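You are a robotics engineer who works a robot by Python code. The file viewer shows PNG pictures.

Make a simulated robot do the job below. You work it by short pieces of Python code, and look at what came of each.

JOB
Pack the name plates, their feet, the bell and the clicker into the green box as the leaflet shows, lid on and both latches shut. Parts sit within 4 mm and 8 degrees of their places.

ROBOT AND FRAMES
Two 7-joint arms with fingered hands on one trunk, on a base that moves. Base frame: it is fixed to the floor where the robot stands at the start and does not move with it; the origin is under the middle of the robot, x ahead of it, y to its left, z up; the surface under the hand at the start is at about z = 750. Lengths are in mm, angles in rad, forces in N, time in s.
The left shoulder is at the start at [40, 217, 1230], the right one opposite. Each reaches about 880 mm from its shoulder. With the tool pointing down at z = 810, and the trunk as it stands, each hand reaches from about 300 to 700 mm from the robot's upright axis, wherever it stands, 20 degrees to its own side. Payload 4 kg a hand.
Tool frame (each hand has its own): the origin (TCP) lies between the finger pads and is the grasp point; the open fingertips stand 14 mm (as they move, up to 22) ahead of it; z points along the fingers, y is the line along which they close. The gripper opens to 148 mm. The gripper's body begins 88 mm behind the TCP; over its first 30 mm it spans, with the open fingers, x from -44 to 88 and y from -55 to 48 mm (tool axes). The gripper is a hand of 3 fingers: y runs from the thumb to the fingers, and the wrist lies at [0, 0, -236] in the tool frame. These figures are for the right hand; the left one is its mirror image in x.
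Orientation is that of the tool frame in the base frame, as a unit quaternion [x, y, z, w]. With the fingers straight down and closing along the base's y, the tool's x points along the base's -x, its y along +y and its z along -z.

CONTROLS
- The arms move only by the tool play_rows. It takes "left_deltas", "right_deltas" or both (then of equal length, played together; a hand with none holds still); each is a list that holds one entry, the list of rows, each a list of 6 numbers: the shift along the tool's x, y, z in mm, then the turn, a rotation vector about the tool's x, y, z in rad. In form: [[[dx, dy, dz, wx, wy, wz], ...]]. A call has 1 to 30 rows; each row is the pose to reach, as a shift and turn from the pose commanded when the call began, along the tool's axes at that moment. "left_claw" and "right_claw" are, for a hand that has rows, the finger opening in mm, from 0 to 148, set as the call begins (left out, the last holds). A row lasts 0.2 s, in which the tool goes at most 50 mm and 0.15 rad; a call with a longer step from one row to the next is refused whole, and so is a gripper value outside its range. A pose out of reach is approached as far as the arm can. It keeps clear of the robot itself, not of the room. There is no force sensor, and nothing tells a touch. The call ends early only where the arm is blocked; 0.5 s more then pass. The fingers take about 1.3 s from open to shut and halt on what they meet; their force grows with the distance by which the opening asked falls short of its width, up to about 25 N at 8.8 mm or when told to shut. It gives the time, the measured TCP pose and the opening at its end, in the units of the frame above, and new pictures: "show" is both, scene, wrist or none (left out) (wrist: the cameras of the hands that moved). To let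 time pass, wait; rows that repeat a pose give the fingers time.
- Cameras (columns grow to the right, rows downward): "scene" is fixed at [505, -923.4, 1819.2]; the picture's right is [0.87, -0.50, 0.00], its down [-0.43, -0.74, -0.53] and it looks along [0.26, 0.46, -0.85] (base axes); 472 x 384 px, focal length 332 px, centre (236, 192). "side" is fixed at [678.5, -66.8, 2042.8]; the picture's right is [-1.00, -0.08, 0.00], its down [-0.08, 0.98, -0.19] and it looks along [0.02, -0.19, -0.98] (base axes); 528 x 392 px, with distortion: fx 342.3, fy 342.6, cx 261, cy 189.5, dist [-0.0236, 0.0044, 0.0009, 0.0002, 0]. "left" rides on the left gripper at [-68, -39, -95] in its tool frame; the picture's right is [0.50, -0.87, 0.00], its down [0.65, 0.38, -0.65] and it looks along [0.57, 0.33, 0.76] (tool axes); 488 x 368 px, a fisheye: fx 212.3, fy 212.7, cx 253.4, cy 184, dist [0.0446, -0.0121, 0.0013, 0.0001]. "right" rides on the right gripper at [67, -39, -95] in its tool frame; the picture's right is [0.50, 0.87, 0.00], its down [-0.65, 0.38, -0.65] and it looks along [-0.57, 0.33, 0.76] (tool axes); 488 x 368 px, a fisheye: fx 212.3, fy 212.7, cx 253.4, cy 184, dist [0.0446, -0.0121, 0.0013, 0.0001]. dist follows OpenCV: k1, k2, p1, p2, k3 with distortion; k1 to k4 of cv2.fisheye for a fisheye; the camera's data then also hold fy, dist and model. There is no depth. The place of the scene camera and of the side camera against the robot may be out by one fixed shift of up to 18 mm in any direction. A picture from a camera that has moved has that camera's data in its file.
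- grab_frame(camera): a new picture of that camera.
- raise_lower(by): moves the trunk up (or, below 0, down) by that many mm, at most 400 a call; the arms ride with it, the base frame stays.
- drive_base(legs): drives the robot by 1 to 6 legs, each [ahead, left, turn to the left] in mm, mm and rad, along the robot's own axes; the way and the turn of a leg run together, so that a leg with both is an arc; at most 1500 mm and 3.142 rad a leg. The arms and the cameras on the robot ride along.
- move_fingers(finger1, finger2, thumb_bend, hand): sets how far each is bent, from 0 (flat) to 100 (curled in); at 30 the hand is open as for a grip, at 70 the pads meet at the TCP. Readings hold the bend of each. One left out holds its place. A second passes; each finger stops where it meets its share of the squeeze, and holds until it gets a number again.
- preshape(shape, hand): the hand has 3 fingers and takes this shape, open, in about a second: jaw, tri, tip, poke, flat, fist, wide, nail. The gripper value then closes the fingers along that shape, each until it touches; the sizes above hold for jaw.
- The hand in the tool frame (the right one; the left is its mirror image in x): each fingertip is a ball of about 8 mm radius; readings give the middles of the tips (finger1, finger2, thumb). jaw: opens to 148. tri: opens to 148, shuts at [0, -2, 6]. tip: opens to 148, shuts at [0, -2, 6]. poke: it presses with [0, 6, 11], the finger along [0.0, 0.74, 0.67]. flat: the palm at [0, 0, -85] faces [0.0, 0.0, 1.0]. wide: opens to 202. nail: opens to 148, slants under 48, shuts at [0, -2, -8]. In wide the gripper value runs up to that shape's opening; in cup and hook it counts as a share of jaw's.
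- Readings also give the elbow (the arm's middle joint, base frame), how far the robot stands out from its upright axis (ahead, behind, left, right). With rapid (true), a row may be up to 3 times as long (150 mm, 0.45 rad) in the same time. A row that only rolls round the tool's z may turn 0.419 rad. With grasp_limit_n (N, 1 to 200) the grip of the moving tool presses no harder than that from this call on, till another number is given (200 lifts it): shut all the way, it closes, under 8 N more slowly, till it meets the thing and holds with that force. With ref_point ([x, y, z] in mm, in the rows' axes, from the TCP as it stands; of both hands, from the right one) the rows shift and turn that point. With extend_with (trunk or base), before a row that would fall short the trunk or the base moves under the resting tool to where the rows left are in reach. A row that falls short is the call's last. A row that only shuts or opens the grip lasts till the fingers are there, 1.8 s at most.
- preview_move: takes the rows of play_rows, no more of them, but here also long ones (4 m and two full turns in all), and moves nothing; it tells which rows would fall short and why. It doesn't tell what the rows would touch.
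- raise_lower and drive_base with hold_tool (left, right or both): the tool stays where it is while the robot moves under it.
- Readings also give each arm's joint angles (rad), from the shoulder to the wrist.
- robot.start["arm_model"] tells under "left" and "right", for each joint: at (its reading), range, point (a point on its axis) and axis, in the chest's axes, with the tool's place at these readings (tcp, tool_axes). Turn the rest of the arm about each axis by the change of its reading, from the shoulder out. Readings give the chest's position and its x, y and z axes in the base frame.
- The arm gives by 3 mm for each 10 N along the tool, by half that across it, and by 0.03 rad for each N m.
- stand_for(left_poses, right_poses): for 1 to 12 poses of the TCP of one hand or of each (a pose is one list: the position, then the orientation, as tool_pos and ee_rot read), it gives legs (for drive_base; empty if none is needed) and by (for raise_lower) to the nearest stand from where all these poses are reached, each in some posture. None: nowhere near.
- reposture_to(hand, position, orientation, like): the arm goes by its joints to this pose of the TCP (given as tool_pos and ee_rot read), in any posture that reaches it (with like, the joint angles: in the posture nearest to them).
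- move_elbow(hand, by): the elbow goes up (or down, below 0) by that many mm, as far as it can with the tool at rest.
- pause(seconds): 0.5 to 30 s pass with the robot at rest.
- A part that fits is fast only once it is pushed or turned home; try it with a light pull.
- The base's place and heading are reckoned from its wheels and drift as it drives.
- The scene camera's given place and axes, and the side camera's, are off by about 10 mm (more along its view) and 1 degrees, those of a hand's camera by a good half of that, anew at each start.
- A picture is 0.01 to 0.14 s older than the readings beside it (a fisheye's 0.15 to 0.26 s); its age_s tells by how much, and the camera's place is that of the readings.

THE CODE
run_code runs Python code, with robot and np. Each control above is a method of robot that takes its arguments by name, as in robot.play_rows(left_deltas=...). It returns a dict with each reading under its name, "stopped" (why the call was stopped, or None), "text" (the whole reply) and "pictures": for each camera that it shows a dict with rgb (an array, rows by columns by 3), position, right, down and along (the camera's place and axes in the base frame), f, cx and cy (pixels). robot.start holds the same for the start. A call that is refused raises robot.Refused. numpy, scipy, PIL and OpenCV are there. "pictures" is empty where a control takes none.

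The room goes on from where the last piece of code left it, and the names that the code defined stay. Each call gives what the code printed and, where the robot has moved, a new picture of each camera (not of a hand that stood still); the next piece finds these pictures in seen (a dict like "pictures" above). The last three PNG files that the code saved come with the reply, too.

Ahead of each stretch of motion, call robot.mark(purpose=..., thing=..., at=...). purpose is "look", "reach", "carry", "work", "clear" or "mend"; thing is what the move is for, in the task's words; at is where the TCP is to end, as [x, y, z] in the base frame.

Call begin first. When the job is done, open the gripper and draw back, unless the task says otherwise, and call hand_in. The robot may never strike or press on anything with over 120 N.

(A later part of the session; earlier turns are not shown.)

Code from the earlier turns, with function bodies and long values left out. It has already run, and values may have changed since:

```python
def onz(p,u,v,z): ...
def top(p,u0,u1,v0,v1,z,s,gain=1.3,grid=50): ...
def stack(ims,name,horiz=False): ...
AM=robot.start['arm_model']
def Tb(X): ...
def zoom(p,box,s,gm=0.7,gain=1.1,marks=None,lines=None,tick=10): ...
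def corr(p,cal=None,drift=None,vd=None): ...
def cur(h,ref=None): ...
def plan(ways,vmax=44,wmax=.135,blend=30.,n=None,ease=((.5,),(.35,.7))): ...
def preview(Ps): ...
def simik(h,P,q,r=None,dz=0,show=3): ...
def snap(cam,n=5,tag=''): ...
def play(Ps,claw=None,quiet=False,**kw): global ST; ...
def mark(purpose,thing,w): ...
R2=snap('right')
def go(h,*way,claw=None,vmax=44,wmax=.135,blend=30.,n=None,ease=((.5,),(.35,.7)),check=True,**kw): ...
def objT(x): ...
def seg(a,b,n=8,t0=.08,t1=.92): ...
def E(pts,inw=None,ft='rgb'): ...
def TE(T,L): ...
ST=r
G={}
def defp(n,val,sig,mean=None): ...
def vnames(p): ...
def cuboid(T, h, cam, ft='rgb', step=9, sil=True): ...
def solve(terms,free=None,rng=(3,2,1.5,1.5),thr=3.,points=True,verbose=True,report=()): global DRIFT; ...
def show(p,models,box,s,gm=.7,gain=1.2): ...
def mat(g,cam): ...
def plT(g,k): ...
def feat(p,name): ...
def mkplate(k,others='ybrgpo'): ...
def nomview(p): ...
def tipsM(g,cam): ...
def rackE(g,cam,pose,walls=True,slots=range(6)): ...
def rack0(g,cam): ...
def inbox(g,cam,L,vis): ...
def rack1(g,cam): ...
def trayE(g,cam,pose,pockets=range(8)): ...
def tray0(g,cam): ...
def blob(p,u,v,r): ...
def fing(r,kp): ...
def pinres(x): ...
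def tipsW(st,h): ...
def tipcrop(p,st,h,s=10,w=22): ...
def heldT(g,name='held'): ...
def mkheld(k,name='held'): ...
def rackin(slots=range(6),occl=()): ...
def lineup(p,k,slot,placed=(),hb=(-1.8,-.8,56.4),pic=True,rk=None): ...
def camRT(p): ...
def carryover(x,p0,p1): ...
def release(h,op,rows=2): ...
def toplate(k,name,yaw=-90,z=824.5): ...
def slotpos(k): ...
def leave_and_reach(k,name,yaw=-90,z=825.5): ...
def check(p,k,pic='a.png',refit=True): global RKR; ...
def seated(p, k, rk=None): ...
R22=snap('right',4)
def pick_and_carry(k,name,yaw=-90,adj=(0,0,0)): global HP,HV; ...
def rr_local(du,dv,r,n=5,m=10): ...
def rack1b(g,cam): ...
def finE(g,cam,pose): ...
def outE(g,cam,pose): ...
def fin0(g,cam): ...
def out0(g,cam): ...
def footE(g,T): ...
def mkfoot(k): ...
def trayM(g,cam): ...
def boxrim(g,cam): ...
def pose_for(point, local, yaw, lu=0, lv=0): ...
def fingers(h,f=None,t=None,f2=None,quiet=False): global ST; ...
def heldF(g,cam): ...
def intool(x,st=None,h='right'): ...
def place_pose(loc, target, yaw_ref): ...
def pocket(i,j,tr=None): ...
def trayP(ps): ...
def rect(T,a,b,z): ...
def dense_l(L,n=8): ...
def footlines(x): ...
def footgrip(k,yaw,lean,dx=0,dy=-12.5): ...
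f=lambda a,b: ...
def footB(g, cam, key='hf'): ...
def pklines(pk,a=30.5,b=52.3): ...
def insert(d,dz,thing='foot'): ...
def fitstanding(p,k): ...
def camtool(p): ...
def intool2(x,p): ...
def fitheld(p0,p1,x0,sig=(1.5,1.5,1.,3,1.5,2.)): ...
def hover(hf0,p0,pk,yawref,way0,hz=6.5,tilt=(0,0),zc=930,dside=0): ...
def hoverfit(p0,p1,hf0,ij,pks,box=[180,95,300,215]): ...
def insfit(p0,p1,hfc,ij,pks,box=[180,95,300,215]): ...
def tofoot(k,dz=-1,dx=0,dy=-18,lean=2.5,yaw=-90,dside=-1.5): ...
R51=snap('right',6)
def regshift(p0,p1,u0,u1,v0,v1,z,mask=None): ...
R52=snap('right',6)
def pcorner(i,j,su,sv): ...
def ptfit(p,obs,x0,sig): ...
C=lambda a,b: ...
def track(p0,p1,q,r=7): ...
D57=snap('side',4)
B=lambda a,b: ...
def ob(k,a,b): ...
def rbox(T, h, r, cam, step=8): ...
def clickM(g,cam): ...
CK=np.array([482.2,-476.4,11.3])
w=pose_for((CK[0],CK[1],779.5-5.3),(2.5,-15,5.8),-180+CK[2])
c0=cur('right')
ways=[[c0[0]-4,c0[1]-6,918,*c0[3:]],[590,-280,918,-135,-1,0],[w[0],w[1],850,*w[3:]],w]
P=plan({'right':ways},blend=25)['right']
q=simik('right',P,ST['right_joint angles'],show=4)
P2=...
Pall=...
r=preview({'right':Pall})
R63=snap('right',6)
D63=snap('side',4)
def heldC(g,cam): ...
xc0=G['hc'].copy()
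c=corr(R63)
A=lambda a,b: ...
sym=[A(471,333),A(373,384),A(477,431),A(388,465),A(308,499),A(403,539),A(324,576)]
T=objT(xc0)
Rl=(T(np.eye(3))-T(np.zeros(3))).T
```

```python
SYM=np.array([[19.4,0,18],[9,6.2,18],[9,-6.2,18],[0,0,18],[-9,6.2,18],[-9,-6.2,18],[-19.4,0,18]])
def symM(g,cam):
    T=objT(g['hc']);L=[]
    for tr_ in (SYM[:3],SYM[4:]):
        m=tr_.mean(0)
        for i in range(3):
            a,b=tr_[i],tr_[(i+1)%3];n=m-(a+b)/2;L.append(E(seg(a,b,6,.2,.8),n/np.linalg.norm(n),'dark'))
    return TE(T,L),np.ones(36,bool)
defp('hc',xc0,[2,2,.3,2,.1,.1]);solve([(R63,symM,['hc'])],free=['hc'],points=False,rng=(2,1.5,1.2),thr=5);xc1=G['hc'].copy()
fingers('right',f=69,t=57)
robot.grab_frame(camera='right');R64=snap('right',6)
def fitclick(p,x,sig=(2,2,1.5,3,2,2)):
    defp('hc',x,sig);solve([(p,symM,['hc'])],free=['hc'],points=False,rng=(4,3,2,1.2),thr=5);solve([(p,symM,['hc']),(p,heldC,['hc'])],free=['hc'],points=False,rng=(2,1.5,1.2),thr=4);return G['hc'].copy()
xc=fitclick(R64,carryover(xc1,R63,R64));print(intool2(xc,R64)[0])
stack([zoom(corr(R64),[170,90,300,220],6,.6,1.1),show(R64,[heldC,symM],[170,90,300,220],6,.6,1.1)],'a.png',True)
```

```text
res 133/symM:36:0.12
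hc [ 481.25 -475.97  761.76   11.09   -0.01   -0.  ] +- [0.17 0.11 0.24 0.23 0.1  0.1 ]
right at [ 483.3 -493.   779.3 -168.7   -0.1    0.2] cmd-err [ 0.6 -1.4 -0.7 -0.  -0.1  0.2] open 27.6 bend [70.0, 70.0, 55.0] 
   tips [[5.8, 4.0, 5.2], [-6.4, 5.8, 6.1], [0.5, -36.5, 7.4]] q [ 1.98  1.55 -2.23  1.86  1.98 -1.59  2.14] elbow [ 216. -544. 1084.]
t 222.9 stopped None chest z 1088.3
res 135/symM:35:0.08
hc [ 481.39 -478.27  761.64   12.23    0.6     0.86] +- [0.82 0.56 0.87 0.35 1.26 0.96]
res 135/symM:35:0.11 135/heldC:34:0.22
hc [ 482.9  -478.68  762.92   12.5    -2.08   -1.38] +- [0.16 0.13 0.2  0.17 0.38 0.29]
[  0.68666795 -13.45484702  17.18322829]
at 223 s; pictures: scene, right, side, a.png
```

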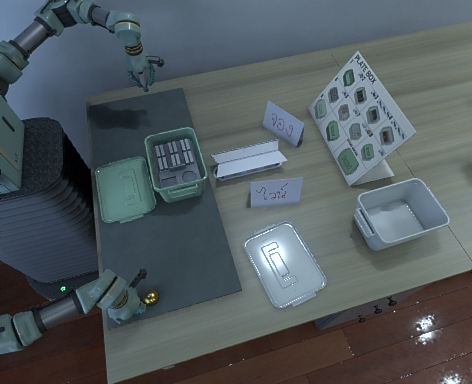

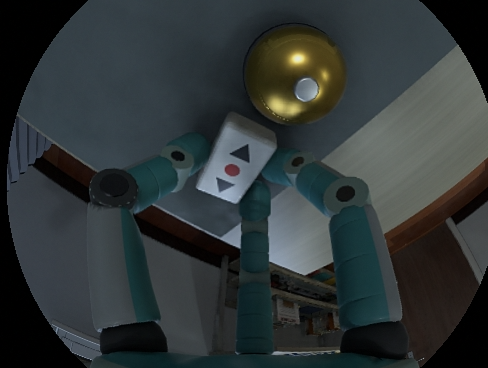

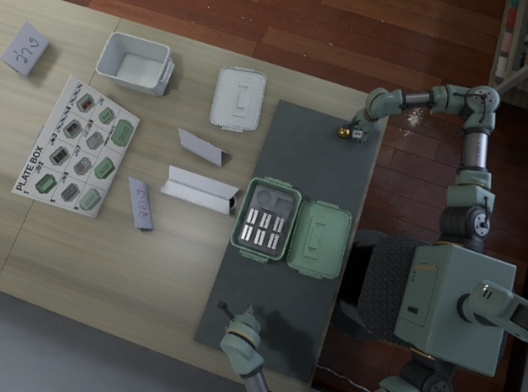

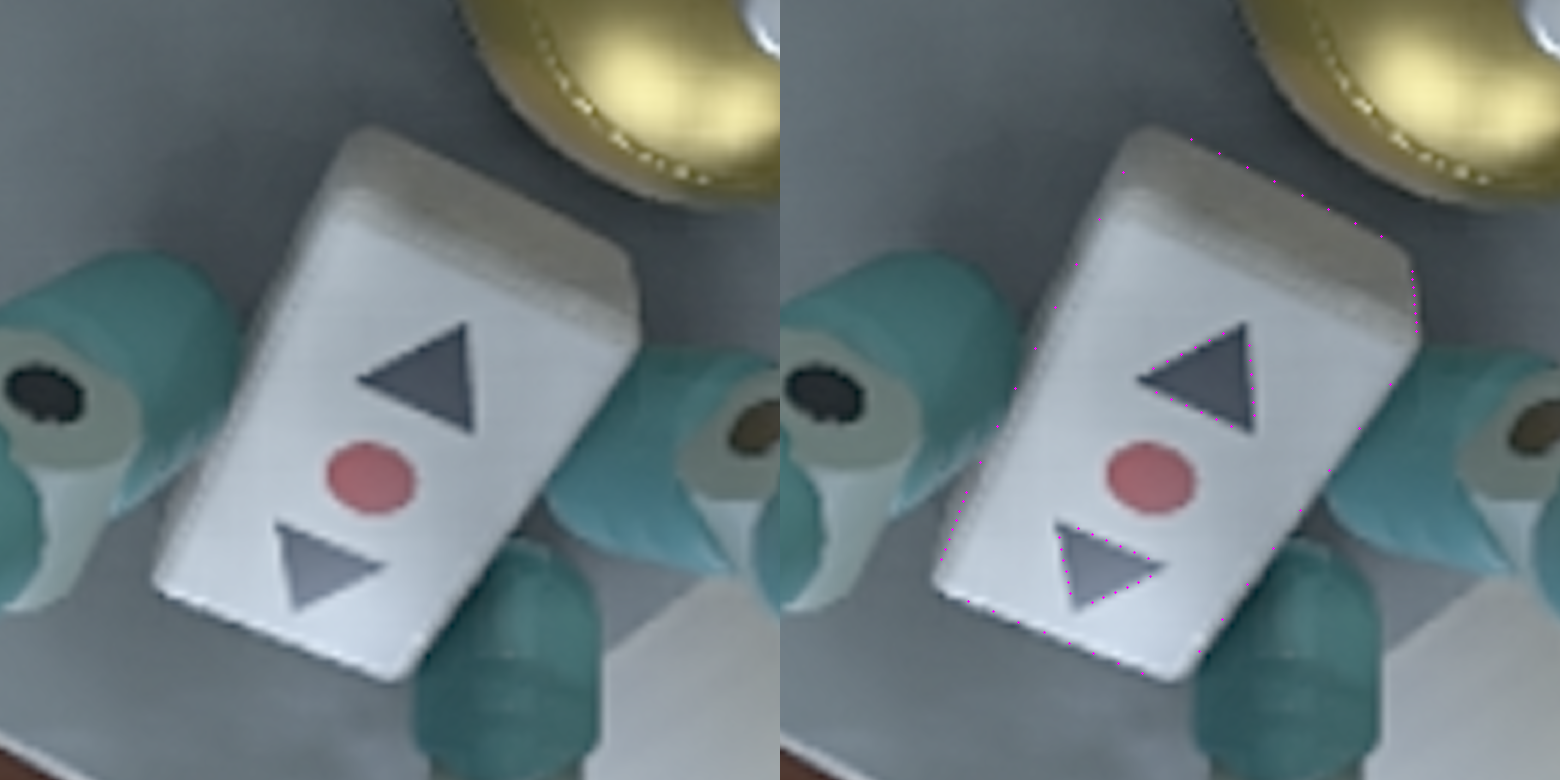

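```python
xc=np.array([481.9,-478.4,762.0,12.3,0,0]);TRR=np.array([716.1,-43.9,832.8,.4,0,0])
def cpocket(tr): d=G['tdim'];return Tb(objT(tr)([d[8],d[7],d[10]]))
def bpocket(tr): d=G['tdim'];return Tb(objT(tr)([d[6],d[5],d[10]]))
pk=cpocket(TRR);w=place_pose(intool2(xc,R64),[pk[0],pk[1],pk[2]+5,.4,0,0],-180);print(pk,w.round(1))
c0=cur('right');mark('carry','clicker',w)
go('right',[*c0[:2],835,*c0[3:]],[600,-270,928,*w[3:]],[w[0]-12,w[1]-10,928,*w[3:]],[w[0],w[1]+1,898,*w[3:]],w,blend=25)
R65=snap('right',6)
defp('tr',TRR,[3,3,2,1,.3,.3]);solve([(R65,trayP([7]),['tr'])],free=['tr'],points=False,rng=(5,3,2,1.2,1.2),thr=4)
G['hc']=carryover(xc,R64,R65);print(G['hc'])
show(R65,[trayM,symM],[60,0,420,250],4,.6,1.4).save('a.png')
zoom(corr(R65),[180,80,310,210],8,.6,1.6).save('b.png')
```

```text
[ 676.85010129 -112.09838002  842.7663492 ] [ 676.9 -126.1  865.8 -180.6   -0.     0.2]
right at [ 678.  -127.1  866.2 -180.7   -0.2    0.1] cmd-err [ 1.  -1.   0.4 -0.1 -0.2 -0.1] open 26.5 bend [70.0, 70.0, 55.0] 
   tips [[7.1, 4.1, 4.8], [-5.9, 4.1, 4.9], [-0.6, -35.6, 5.9]] q [ 1.88  0.5  -2.04  1.6   2.28 -1.5   3.  ] elbow [ 502. -333. 1179.]
t 227.3 stopped None chest z 1089.9
res 136/trayS:24:0.15
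tr [715.8  -44.33 833.32   0.36  -0.03  -0.09] +- [1.   0.49 0.46 0.86 0.29 0.29]
[ 679.15768046 -112.44091401  847.4169566     0.33625433   -0.25600284    0.26156767]
at 227 s; pictures: scene, right, side, a.png, b.png
```

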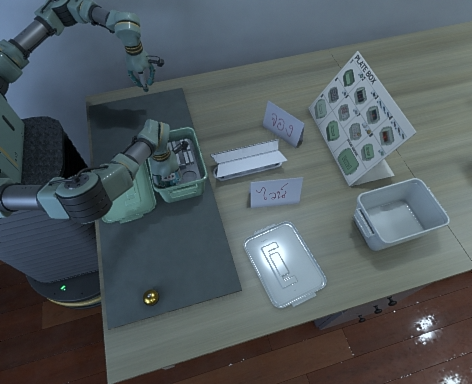

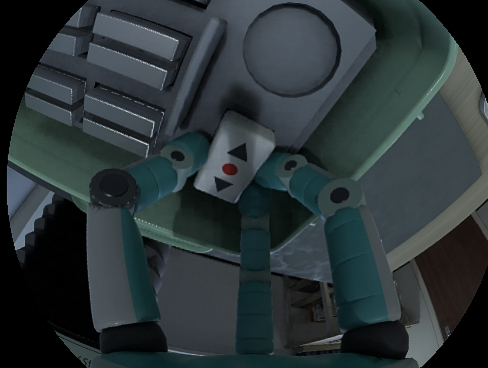

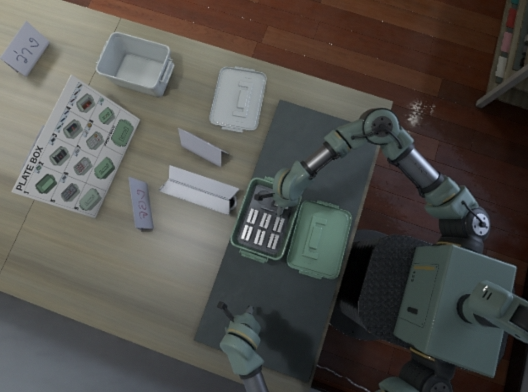

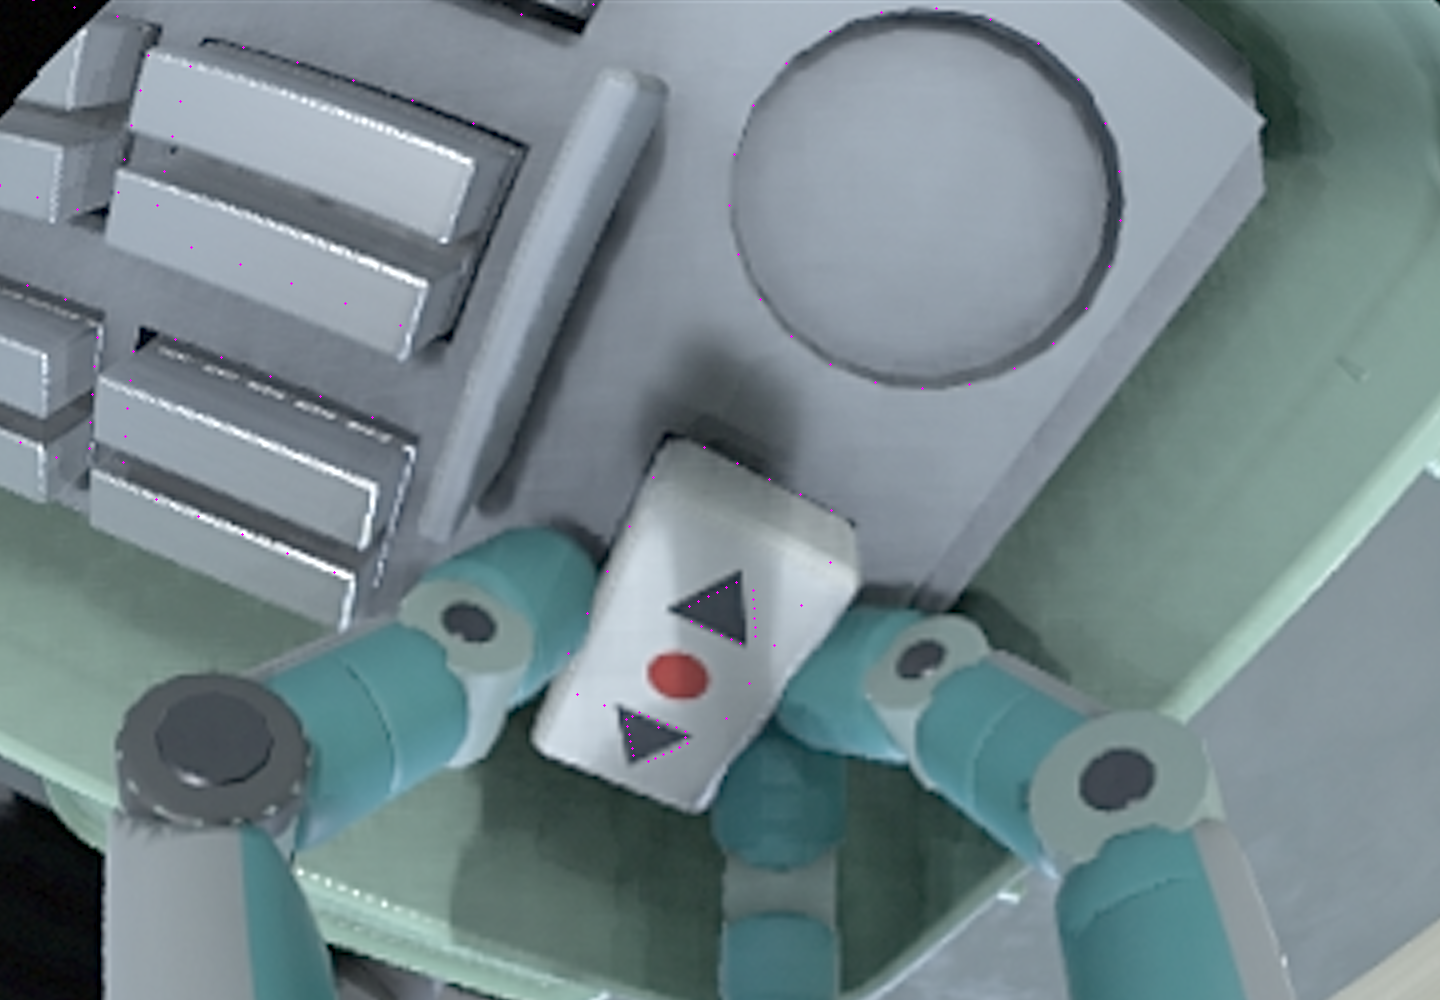

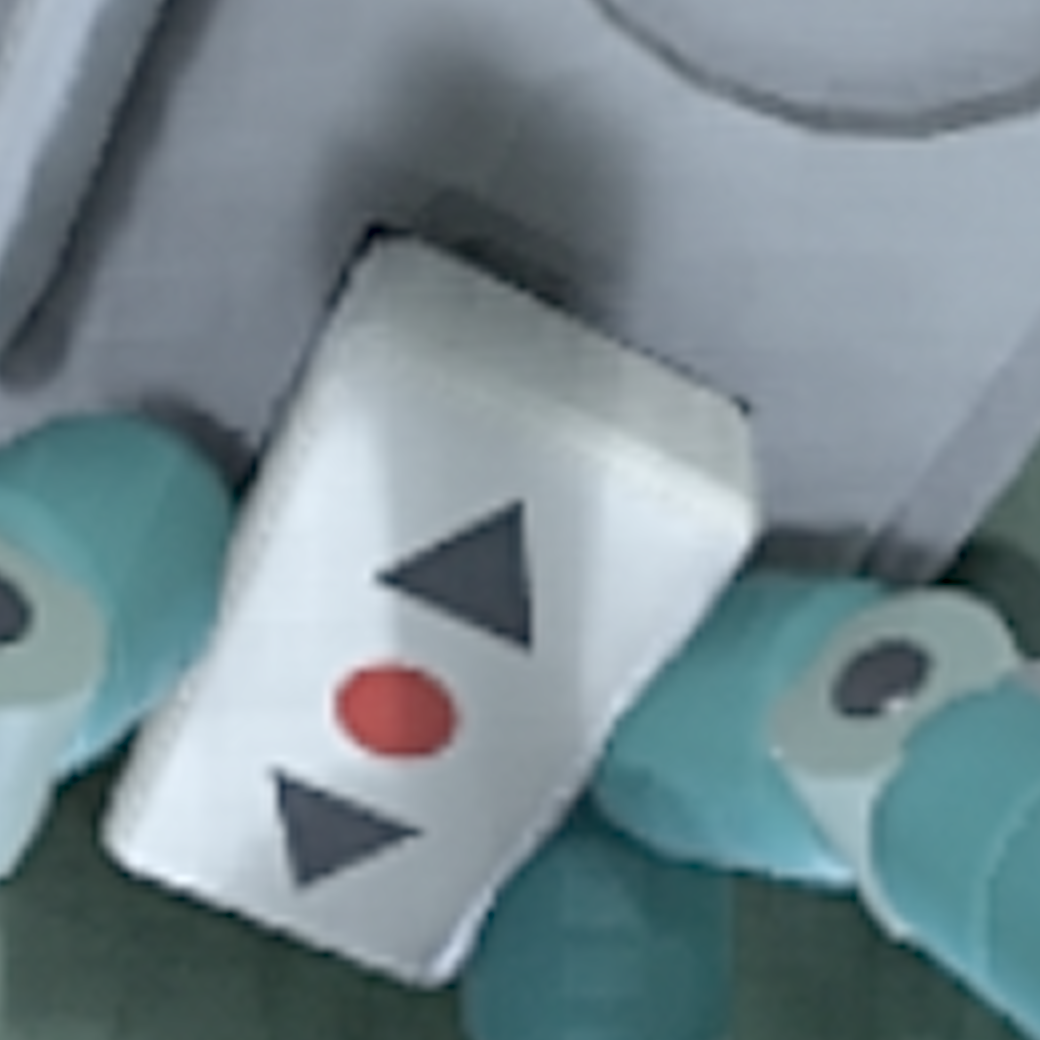

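```python
A=lambda a,b:(60+a/4,b/4);B=lambda a,b:(180+a/8,80+b/8);d=G['tdim']
cc=lambda su,sv:np.array([d[8]+su*d[1]/2,d[7]+sv*d[0]/2,d[10]])
obs65=[(cc(1,1),B(375,221)),(cc(1,-1),B(753,408)),(pcorner(0,0,1,-1),A(528,146)),(pcorner(0,0,1,1),A(203,38)),(pcorner(0,0,-1,-1),A(452,341)),(pcorner(-1,0,1,1),A(140,326)),(pcorner(1,0,-1,-1),A(582,35))]
tr=ptfit(R65,obs65,G['tr'],np.array([2,2,1.5,1,.2,.2]));print(tr.round(2),cpocket(tr).round(2),cpocket(G['tr']).round(2))
c=corr(R65);print([Tb(onz(c,*q,cpocket(tr)[2]))[:2].round(1).tolist() for _,q in obs65[:2]])
x0=G['hc'].copy();defp('hc',x0,[2,2,1,3,1.5,1.5]);solve([(R65,symM,['hc'])],free=['hc'],points=False,rng=(4,3,2,1.2),thr=5);xs=G['hc'].copy()
def heldC2(g,cam):
    L,v=heldC(g,cam);return [(p,i,'lum') for p,i,f in L],v
solve([(R65,symM,['hc']),(R65,heldC2,['hc','cdim'])],free=['hc','cdim'],points=False,rng=(2,1.5,1.2),thr=4)
print((xs[:3]-cpocket(tr)).round(2),(G['hc'][:3]-cpocket(tr)).round(2))
show(R65,[heldC,symM],[180,80,310,210],8,.6,1.6).save('b.png')
```

```text
px res [ 1.9  0.5 -0.5 -0.6  0.  -0.3  0.  -0.6 -0.6  0.8 -0.  -0.7 -1.   0.7]
[715.67 -44.2  832.23   0.26  -0.09  -0.03] [ 676.25 -112.28  842.29] [ 676.49 -112.49  843.26]
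[[702.1, -95.8], [702.3, -127.9]]
res 136/symM:36:0.10
hc [ 678.74 -111.15  847.29    0.65   -0.66    1.07] +- [0.7  0.39 0.68 0.3  1.13 0.76]
res 136/symM:36:0.13 136/heldC2:34:0.12
hc [ 679.76 -111.1   848.35    0.34   -1.49    0.21] +- [0.42 0.14 0.44 0.19 0.37 0.48]
cdim [50.61 29.86 17.84  2.3 ] +- [0.35 0.18 0.3  0.01]
[2.49 1.13 5.01] [3.51 1.19 6.06]
at 227 s; pictures: b.png
```

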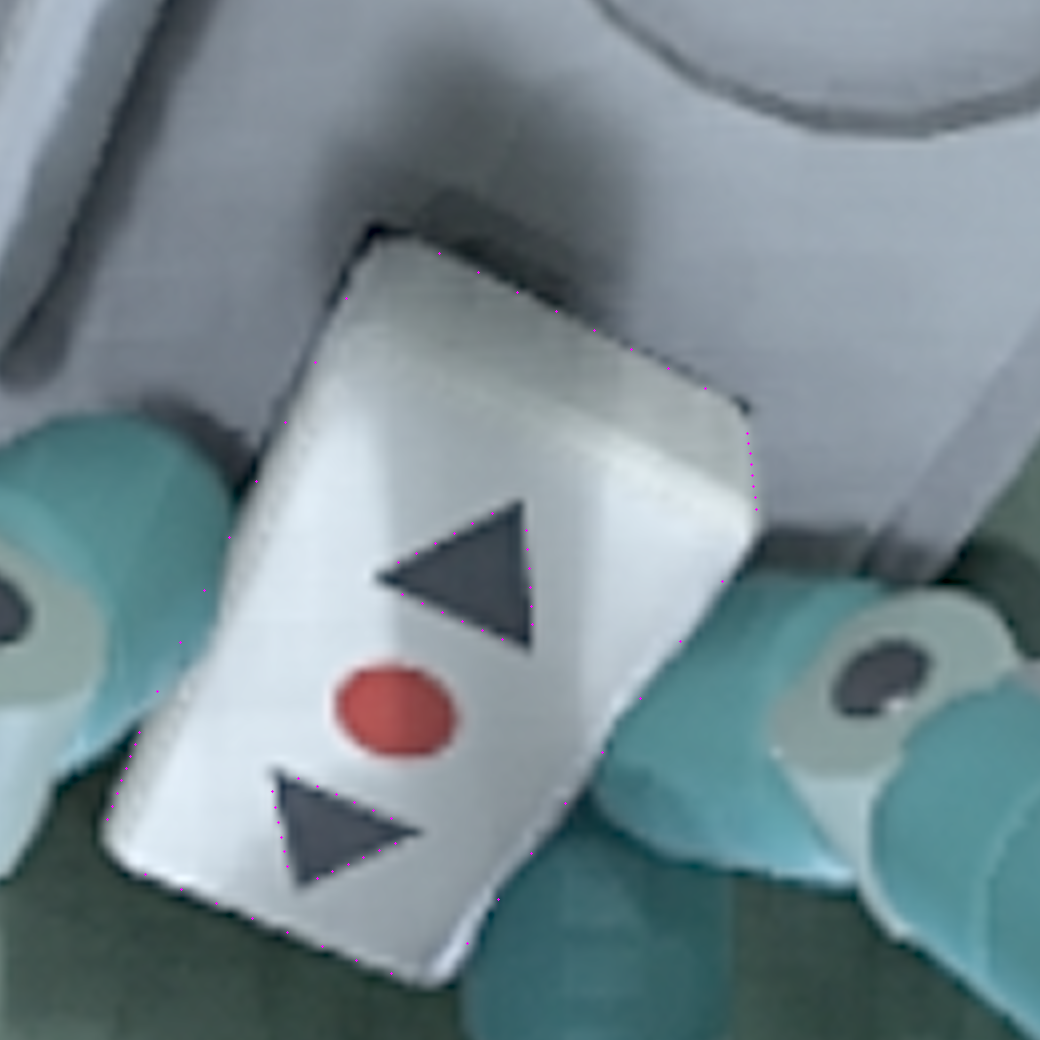

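```python
xc2=np.array([679.3,-111.1,847.85,.45,-1,.6])
c0=cur('right');dd=np.array([-3.2,-.45,0,0,0,0])
P=np.array([c0+dd+[0,0,-.5,0,0,0],c0+dd+[0,0,-3,0,0,0],c0+dd+[0,0,-9.6,0,0,0]])
mark('carry','clicker',P[-1]);play({'right':P})
R66=snap('right',6)
defp('tr',tr,[2,2,2,.3,.2,.2]);solve([(R66,trayP([7]),['tr'])],free=['tr'],points=False,rng=(4,3,2,1.2,1.2),thr=4)
x=carryover(xc2,R65,R66);print((x[:3]-cpocket(G['tr'])).round(2));G['hc']=x
stack([zoom(corr(R65),[180,80,310,210],6,.6,1.6),show(R66,[symM],[180,80,310,210],6,.6,1.6)],'b.png',True)
```

```text
right at [ 675.5 -126.4  856.5 -180.7   -0.4    0.1] cmd-err [ 1.7  0.1  0.3 -0.1 -0.4 -0.2] open 26.5 bend [70.0, 70.0, 55.0] 
   tips [[7.1, 4.1, 4.8], [-5.9, 4.1, 4.9], [-0.6, -35.6, 5.9]] q [ 1.87  0.51 -2.04  1.62  2.26 -1.48  3.01] elbow [ 501. -336. 1175.]
t 228.3 stopped None chest z 1089.9
res 137/trayS:19:0.09
tr [715.48 -42.28 831.53   0.26  -0.08  -0.03] +- [0.35 0.18 0.36 0.29 0.2  0.2 ]
[-1.22 -0.47 -3.24]
at 228 s; pictures: scene, right, side, b.png
```

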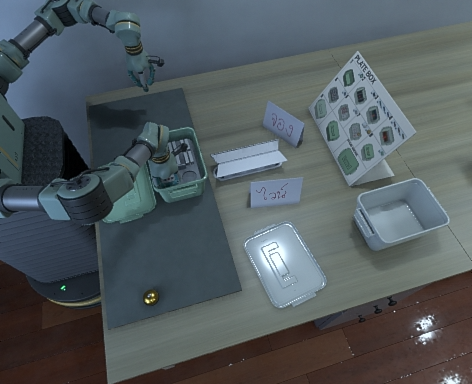

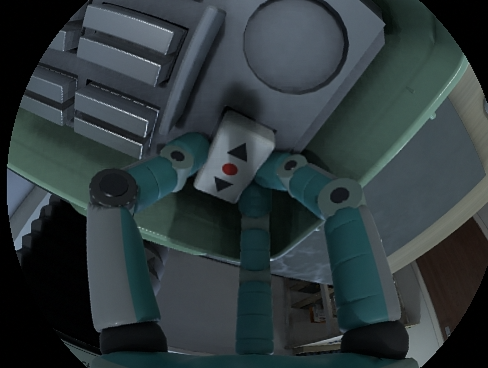

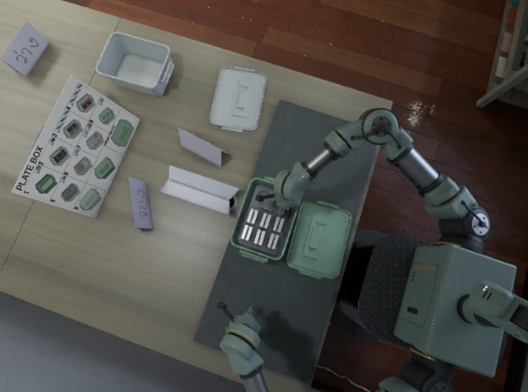

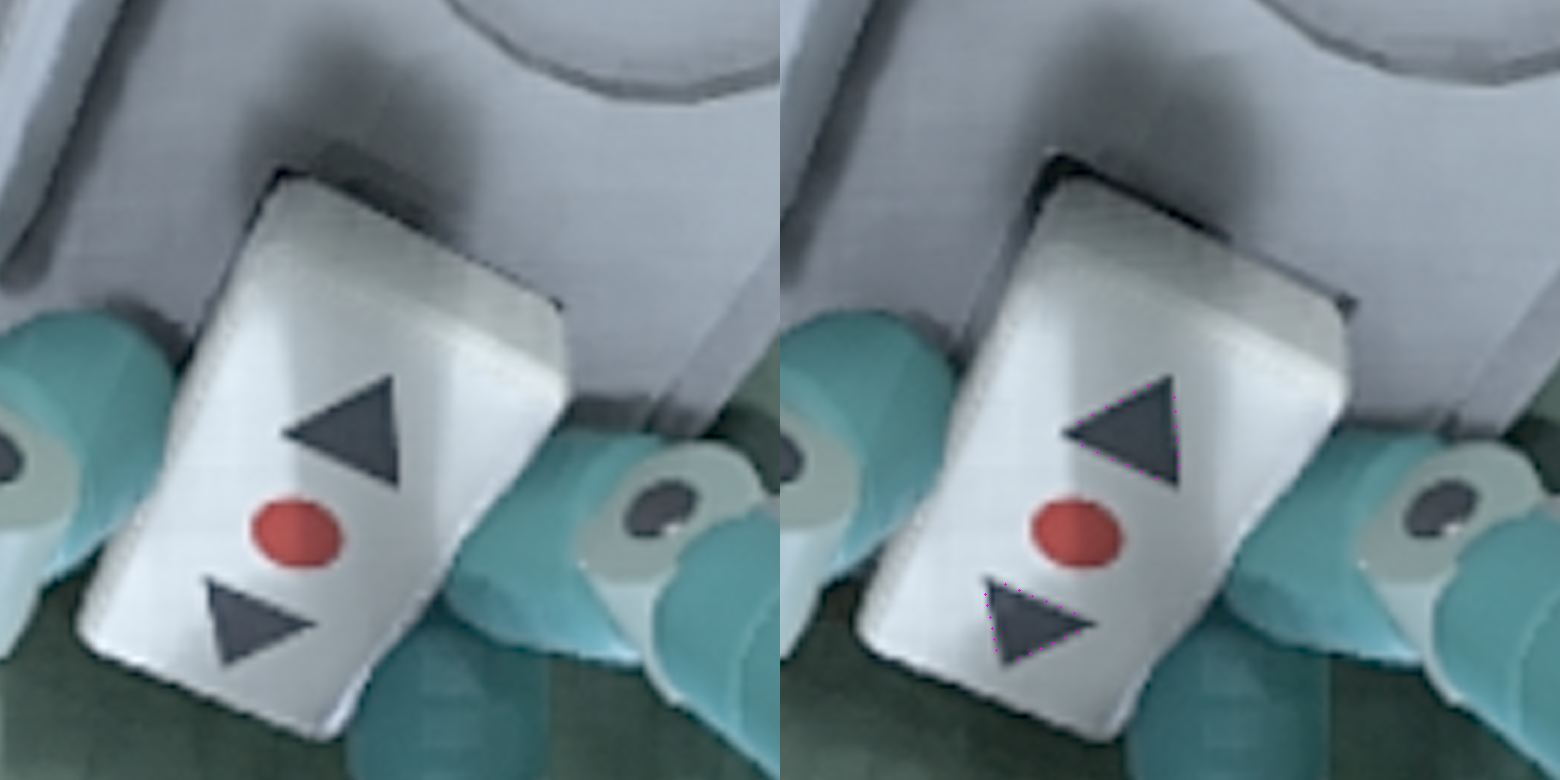

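```python
c0=cur('right');mark('clear','clicker',c0+[0,0,60,0,0,0])
fingers('right',f=66,t=52)
robot.grab_frame(camera='right');R67=snap('right',6)
solve([(R67,trayP([7]),['tr'])],free=['tr'],points=False,rng=(4,3,2,1.2,1.2),thr=4);pk=cpocket(G['tr'])
defp('hc',[pk[0],pk[1],pk[2]-7,.4,0,0],[2,2,3,3,3,3]);solve([(R67,symM,['hc'])],free=['hc'],points=False,rng=(6,4,3,2,1.2),thr=5);print((G['hc'][:3]-pk).round(2))
stack([zoom(corr(R66),[180,80,310,210],6,.6,1.6),show(R67,[symM],[180,80,310,210],6,.6,1.6)],'b.png',True)
# bell model
def bellM(g,cam,key='bl'):
    x=g[key];rb,hb,rd,hd,zk,rk=g['bldim'];T=objT(x);o=np.array(cam['position']);c0_=T(np.zeros(3));Rl=(T(np.eye(3))-c0_).T;ol=(o-c0_)@Rl
    L=[];vis=[];t=np.linspace(0,2*np.pi,48,endpoint=False);d=np.stack([np.cos(t),np.sin(t),0*t],1)
    L.append(E(d*rb,-d,'dark'));vis.append(((ol-d*rb)*d).sum(1)>3)
    S=np.array([rd,rd,hd]);e=(ol-[0,0,hb])/S;n=np.linalg.norm(e);e1=np.cross(e,[0,0,1.]);e1/=np.linalg.norm(e1);e2=np.cross(e/n,e1)
    Pu=e/n**2+np.sqrt(1-1/n**2)*(np.cos(t)[:,None]*e1+np.sin(t)[:,None]*e2);P=Pu*S+[0,0,hb]
    L.append(E(P,-Pu,'rgb'));vis.append(P[:,2]>hb+2)
    t=t[::3];d=d[::3];L.append(E(d*rk+[0,0,zk],-d,'rgb'));vis.append(np.ones(16,bool))
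    return TE(T,L),np.concatenate(vis)
defp('bl',[540.5,-469,G['mat'][2],0,0,0],[3,3,.01,.01,.01,.01]);defp('bldim',[25,6,24,21,31.5,4.7],[1,2,1,2,2,.5])
vs=[R51,R52,R63,R22,R2]
for v in vs:vnames(v)
solve([(v,bellM,['bl','bldim']) for v in vs],free=['bl','bldim']+['vd%d'%v['id'] for v in vs],points=False,rng=(4,3,2,1.5,1.2),thr=5)
stack([show(R63,[bellM],[230,10,360,140],5,.6,1.6),show(R52,[bellM],[160,235,235,300],10,.6,1.6),show(R22,[bellM],[335,0,410,50],7,.6,1.6)],'a.png',True)
```

```text
right at [ 673.2 -126.2  856.5 -180.7   -0.4    0.1] cmd-err [-0.5  0.4  0.3 -0.1 -0.4 -0.2] open 31.7 bend [66.0, 67.0, 55.0] 
   tips [[13.3, 8.0, 5.6], [-9.6, 8.1, 6.6], [-0.6, -35.6, 5.9]] q [ 1.87  0.51 -2.04  1.62  2.26 -1.48  3.01] elbow [ 504. -336. 1177.]
t 229.6 stopped None chest z 1089.9
res 138/trayS:24:0.17
tr [713.31 -46.92 833.76   0.17  -0.11  -0.09] +- [0.35 0.18 0.34 0.29 0.19 0.2 ]
res 138/symM:36:0.13
hc [ 671.79 -113.52  834.32    0.14    0.73   -0.05] +- [1.12 0.54 1.11 0.41 1.5  1.08]
[-1.99  1.42 -9.48]
res 115/bellM:59:0.17 117/bellM:57:0.22 133/bellM:49:0.18 56/bellM:42:0.26 9/bellM:53:0.25
bl [ 541.28 -469.82  761.39   -0.      0.      0.  ] +- [0.3  0.35 0.01 0.01 0.01 0.01]
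bldim [24.39  3.82 25.55 24.4  32.47  4.61] +- [0.13 0.69 0.16 0.78 0.17 0.04]
at 230 s; pictures: scene, right, side, b.png, a.png
```

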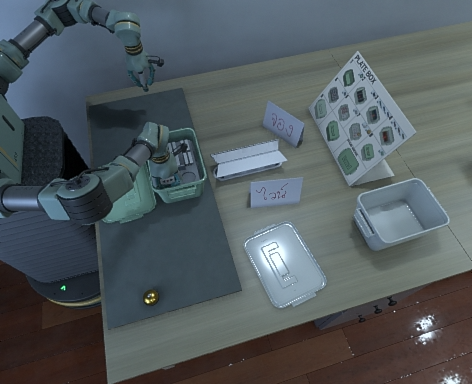

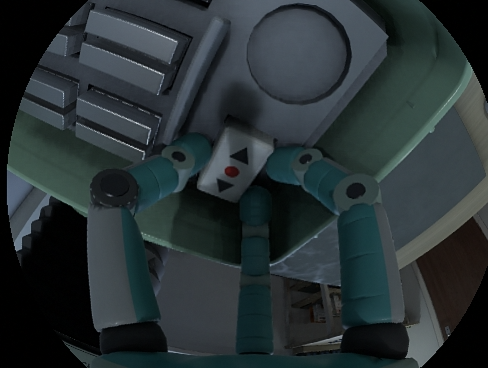

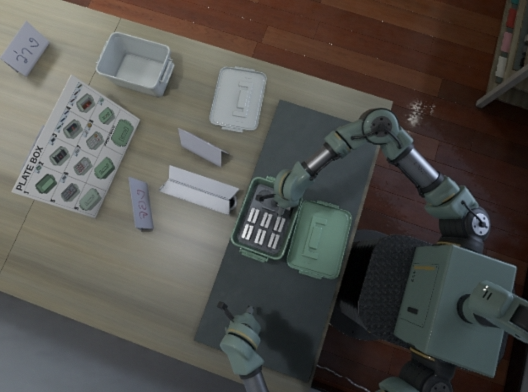

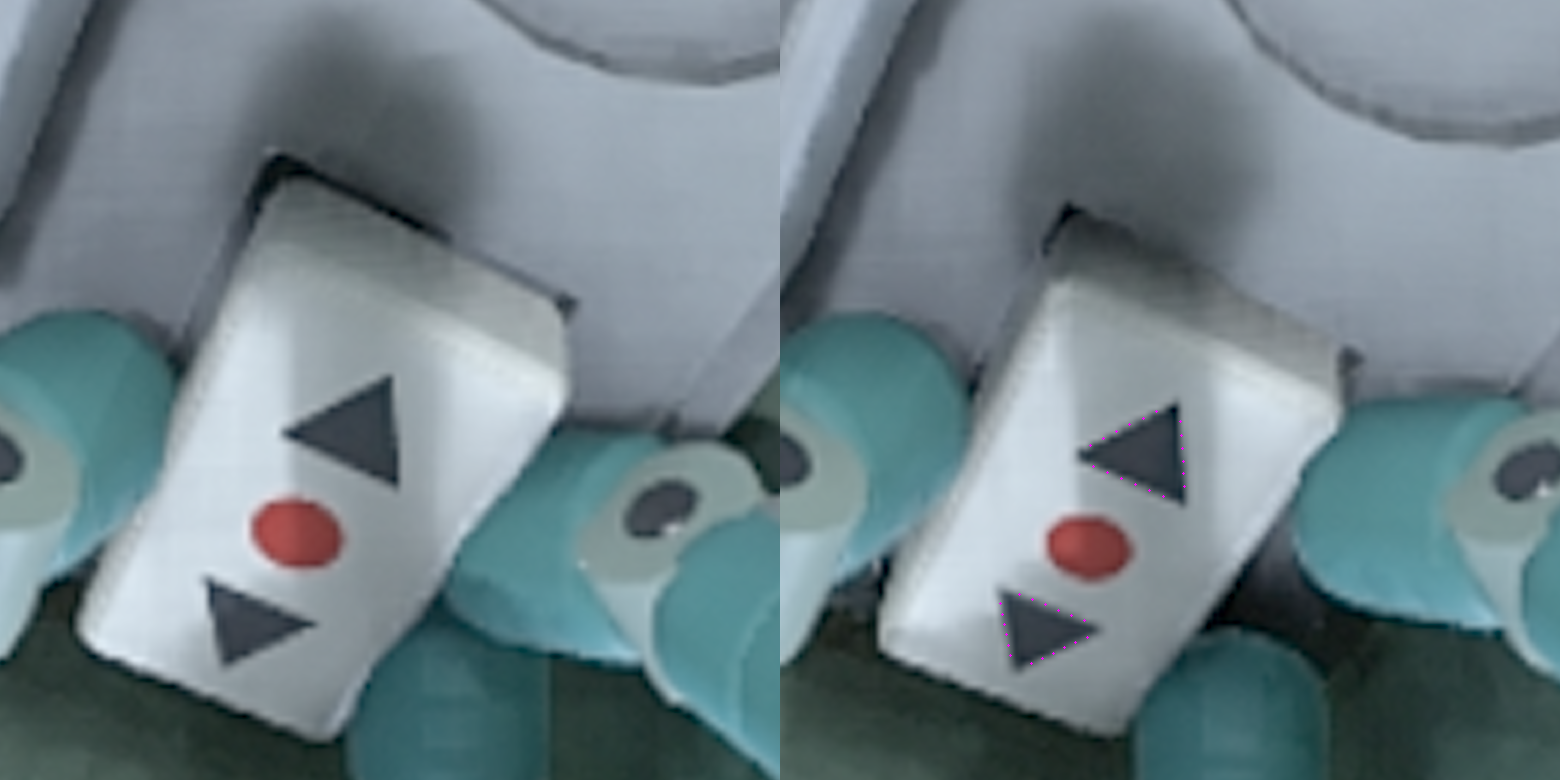

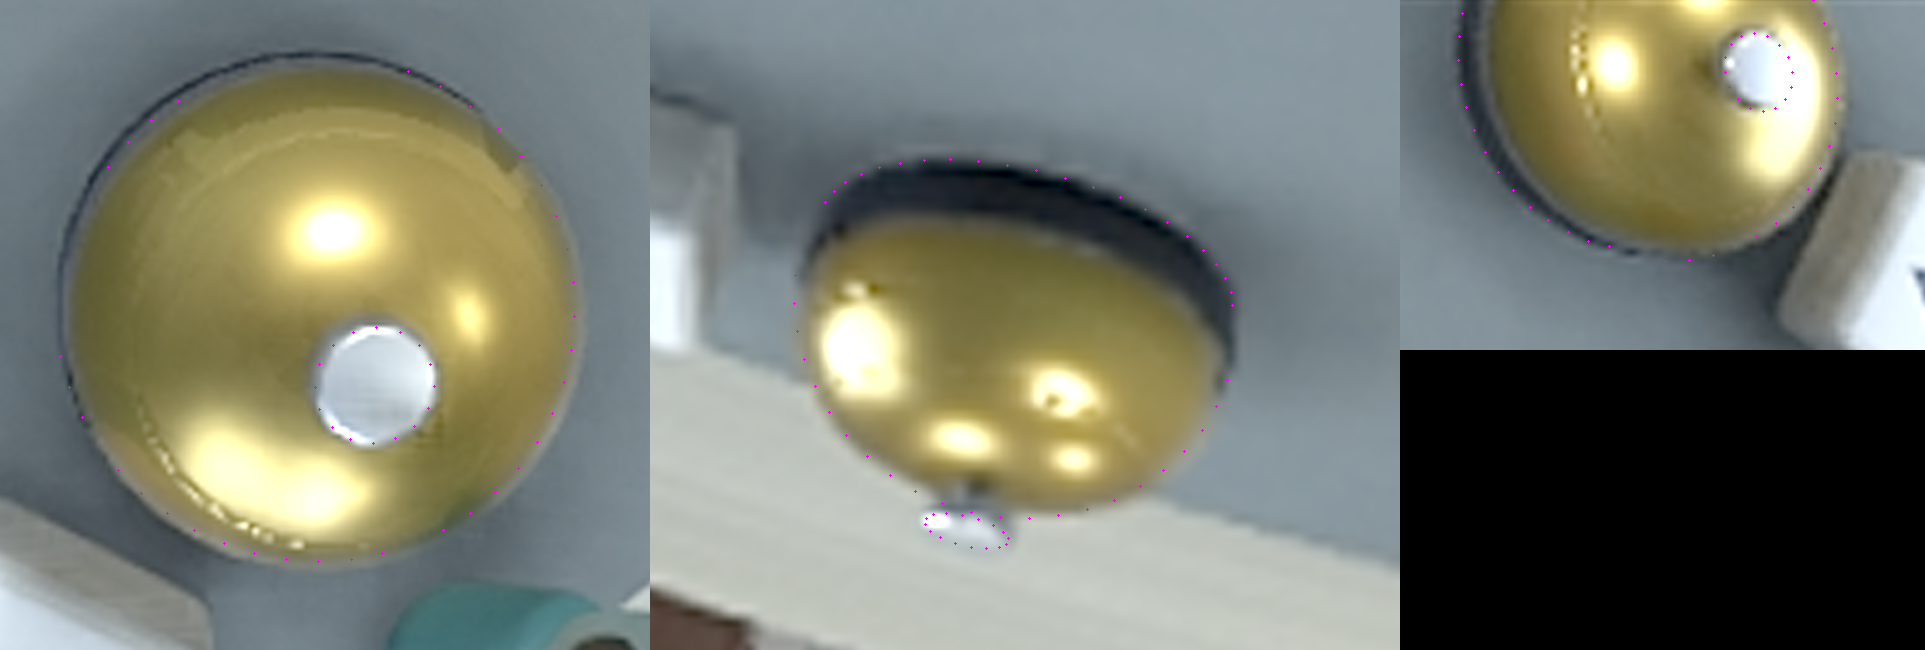

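```python
BL=np.array([541.0,-469.6]);w=np.array([BL[0],BL[1],G['mat'][2]+10.5+5.8,-72,0,0]);c0=cur('right')
mark('reach','bell',w)
play({'right':np.array([c0+[.5,.5,14,0,0,0],c0+[1,1,42,0,0,0]])},quiet=True)
go('right',[c0[0]-6,c0[1]-14,920,-176,0,0],[600,-300,915,-125,0,0],[w[0],w[1],840,*w[3:]],w,claw=64,blend=25,ease=((.7,),(.3,.65)))
R68=snap('right',6)
G['bldim']=np.array([24.8,4.5,25.2,24,32.5,4.6])
defp('bl',[BL[0],BL[1],G['mat'][2],0,0,0],[3,3,1,.01,.01,.01]);solve([(R68,bellM,['bl'])],free=['bl'],points=False,rng=(4,3,2,1.2),thr=5);print(intool2(G['bl'],R68)[0])
stack([zoom(corr(R68),[170,85,340,245],5,.6,1.3),show(R68,[bellM],[170,85,340,245],5,.6,1.3)],'a.png',True)
D68=snap('side',4);stack([top(corr(p),600,830,-200,110,856,3,1.2,grid=50) for p in (D63,D68)],'b.png',True)
m=np.ones((400,620),np.uint8);m[:30]=0;m[385:]=0;m[215:360,380:500]=0
print(regshift(D63,D68,615,815,-198,112,865,m))
```

```text
right at [ 540.8 -469.   777.8  -72.    -0.1    0.2] cmd-err [-0.2  0.6  0.1 -0.  -0.1  0.2] open 62.4 bend [53.0, 53.0, 53.0] 
   tips [[33.8, 20.1, 6.5], [-33.5, 20.0, 5.8], [0.0, -39.6, 5.7]] q [ 1.52  1.39 -1.76  1.74  2.   -1.59  0.5 ] elbow [ 275. -531. 1080.]
t 235.3 stopped None chest z 1093.6
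res 139/bellM:44:0.23
bl [ 541.85 -467.92  763.33   -0.     -0.     -0.  ] +- [0.1  0.1  0.18 0.01 0.01 0.01]
[ 0.73340015  0.62939421 13.94127441]
(0.987, array([-2.45, -2.51, -1.15]))
at 235 s; pictures: scene, right, side, a.png, b.png
```

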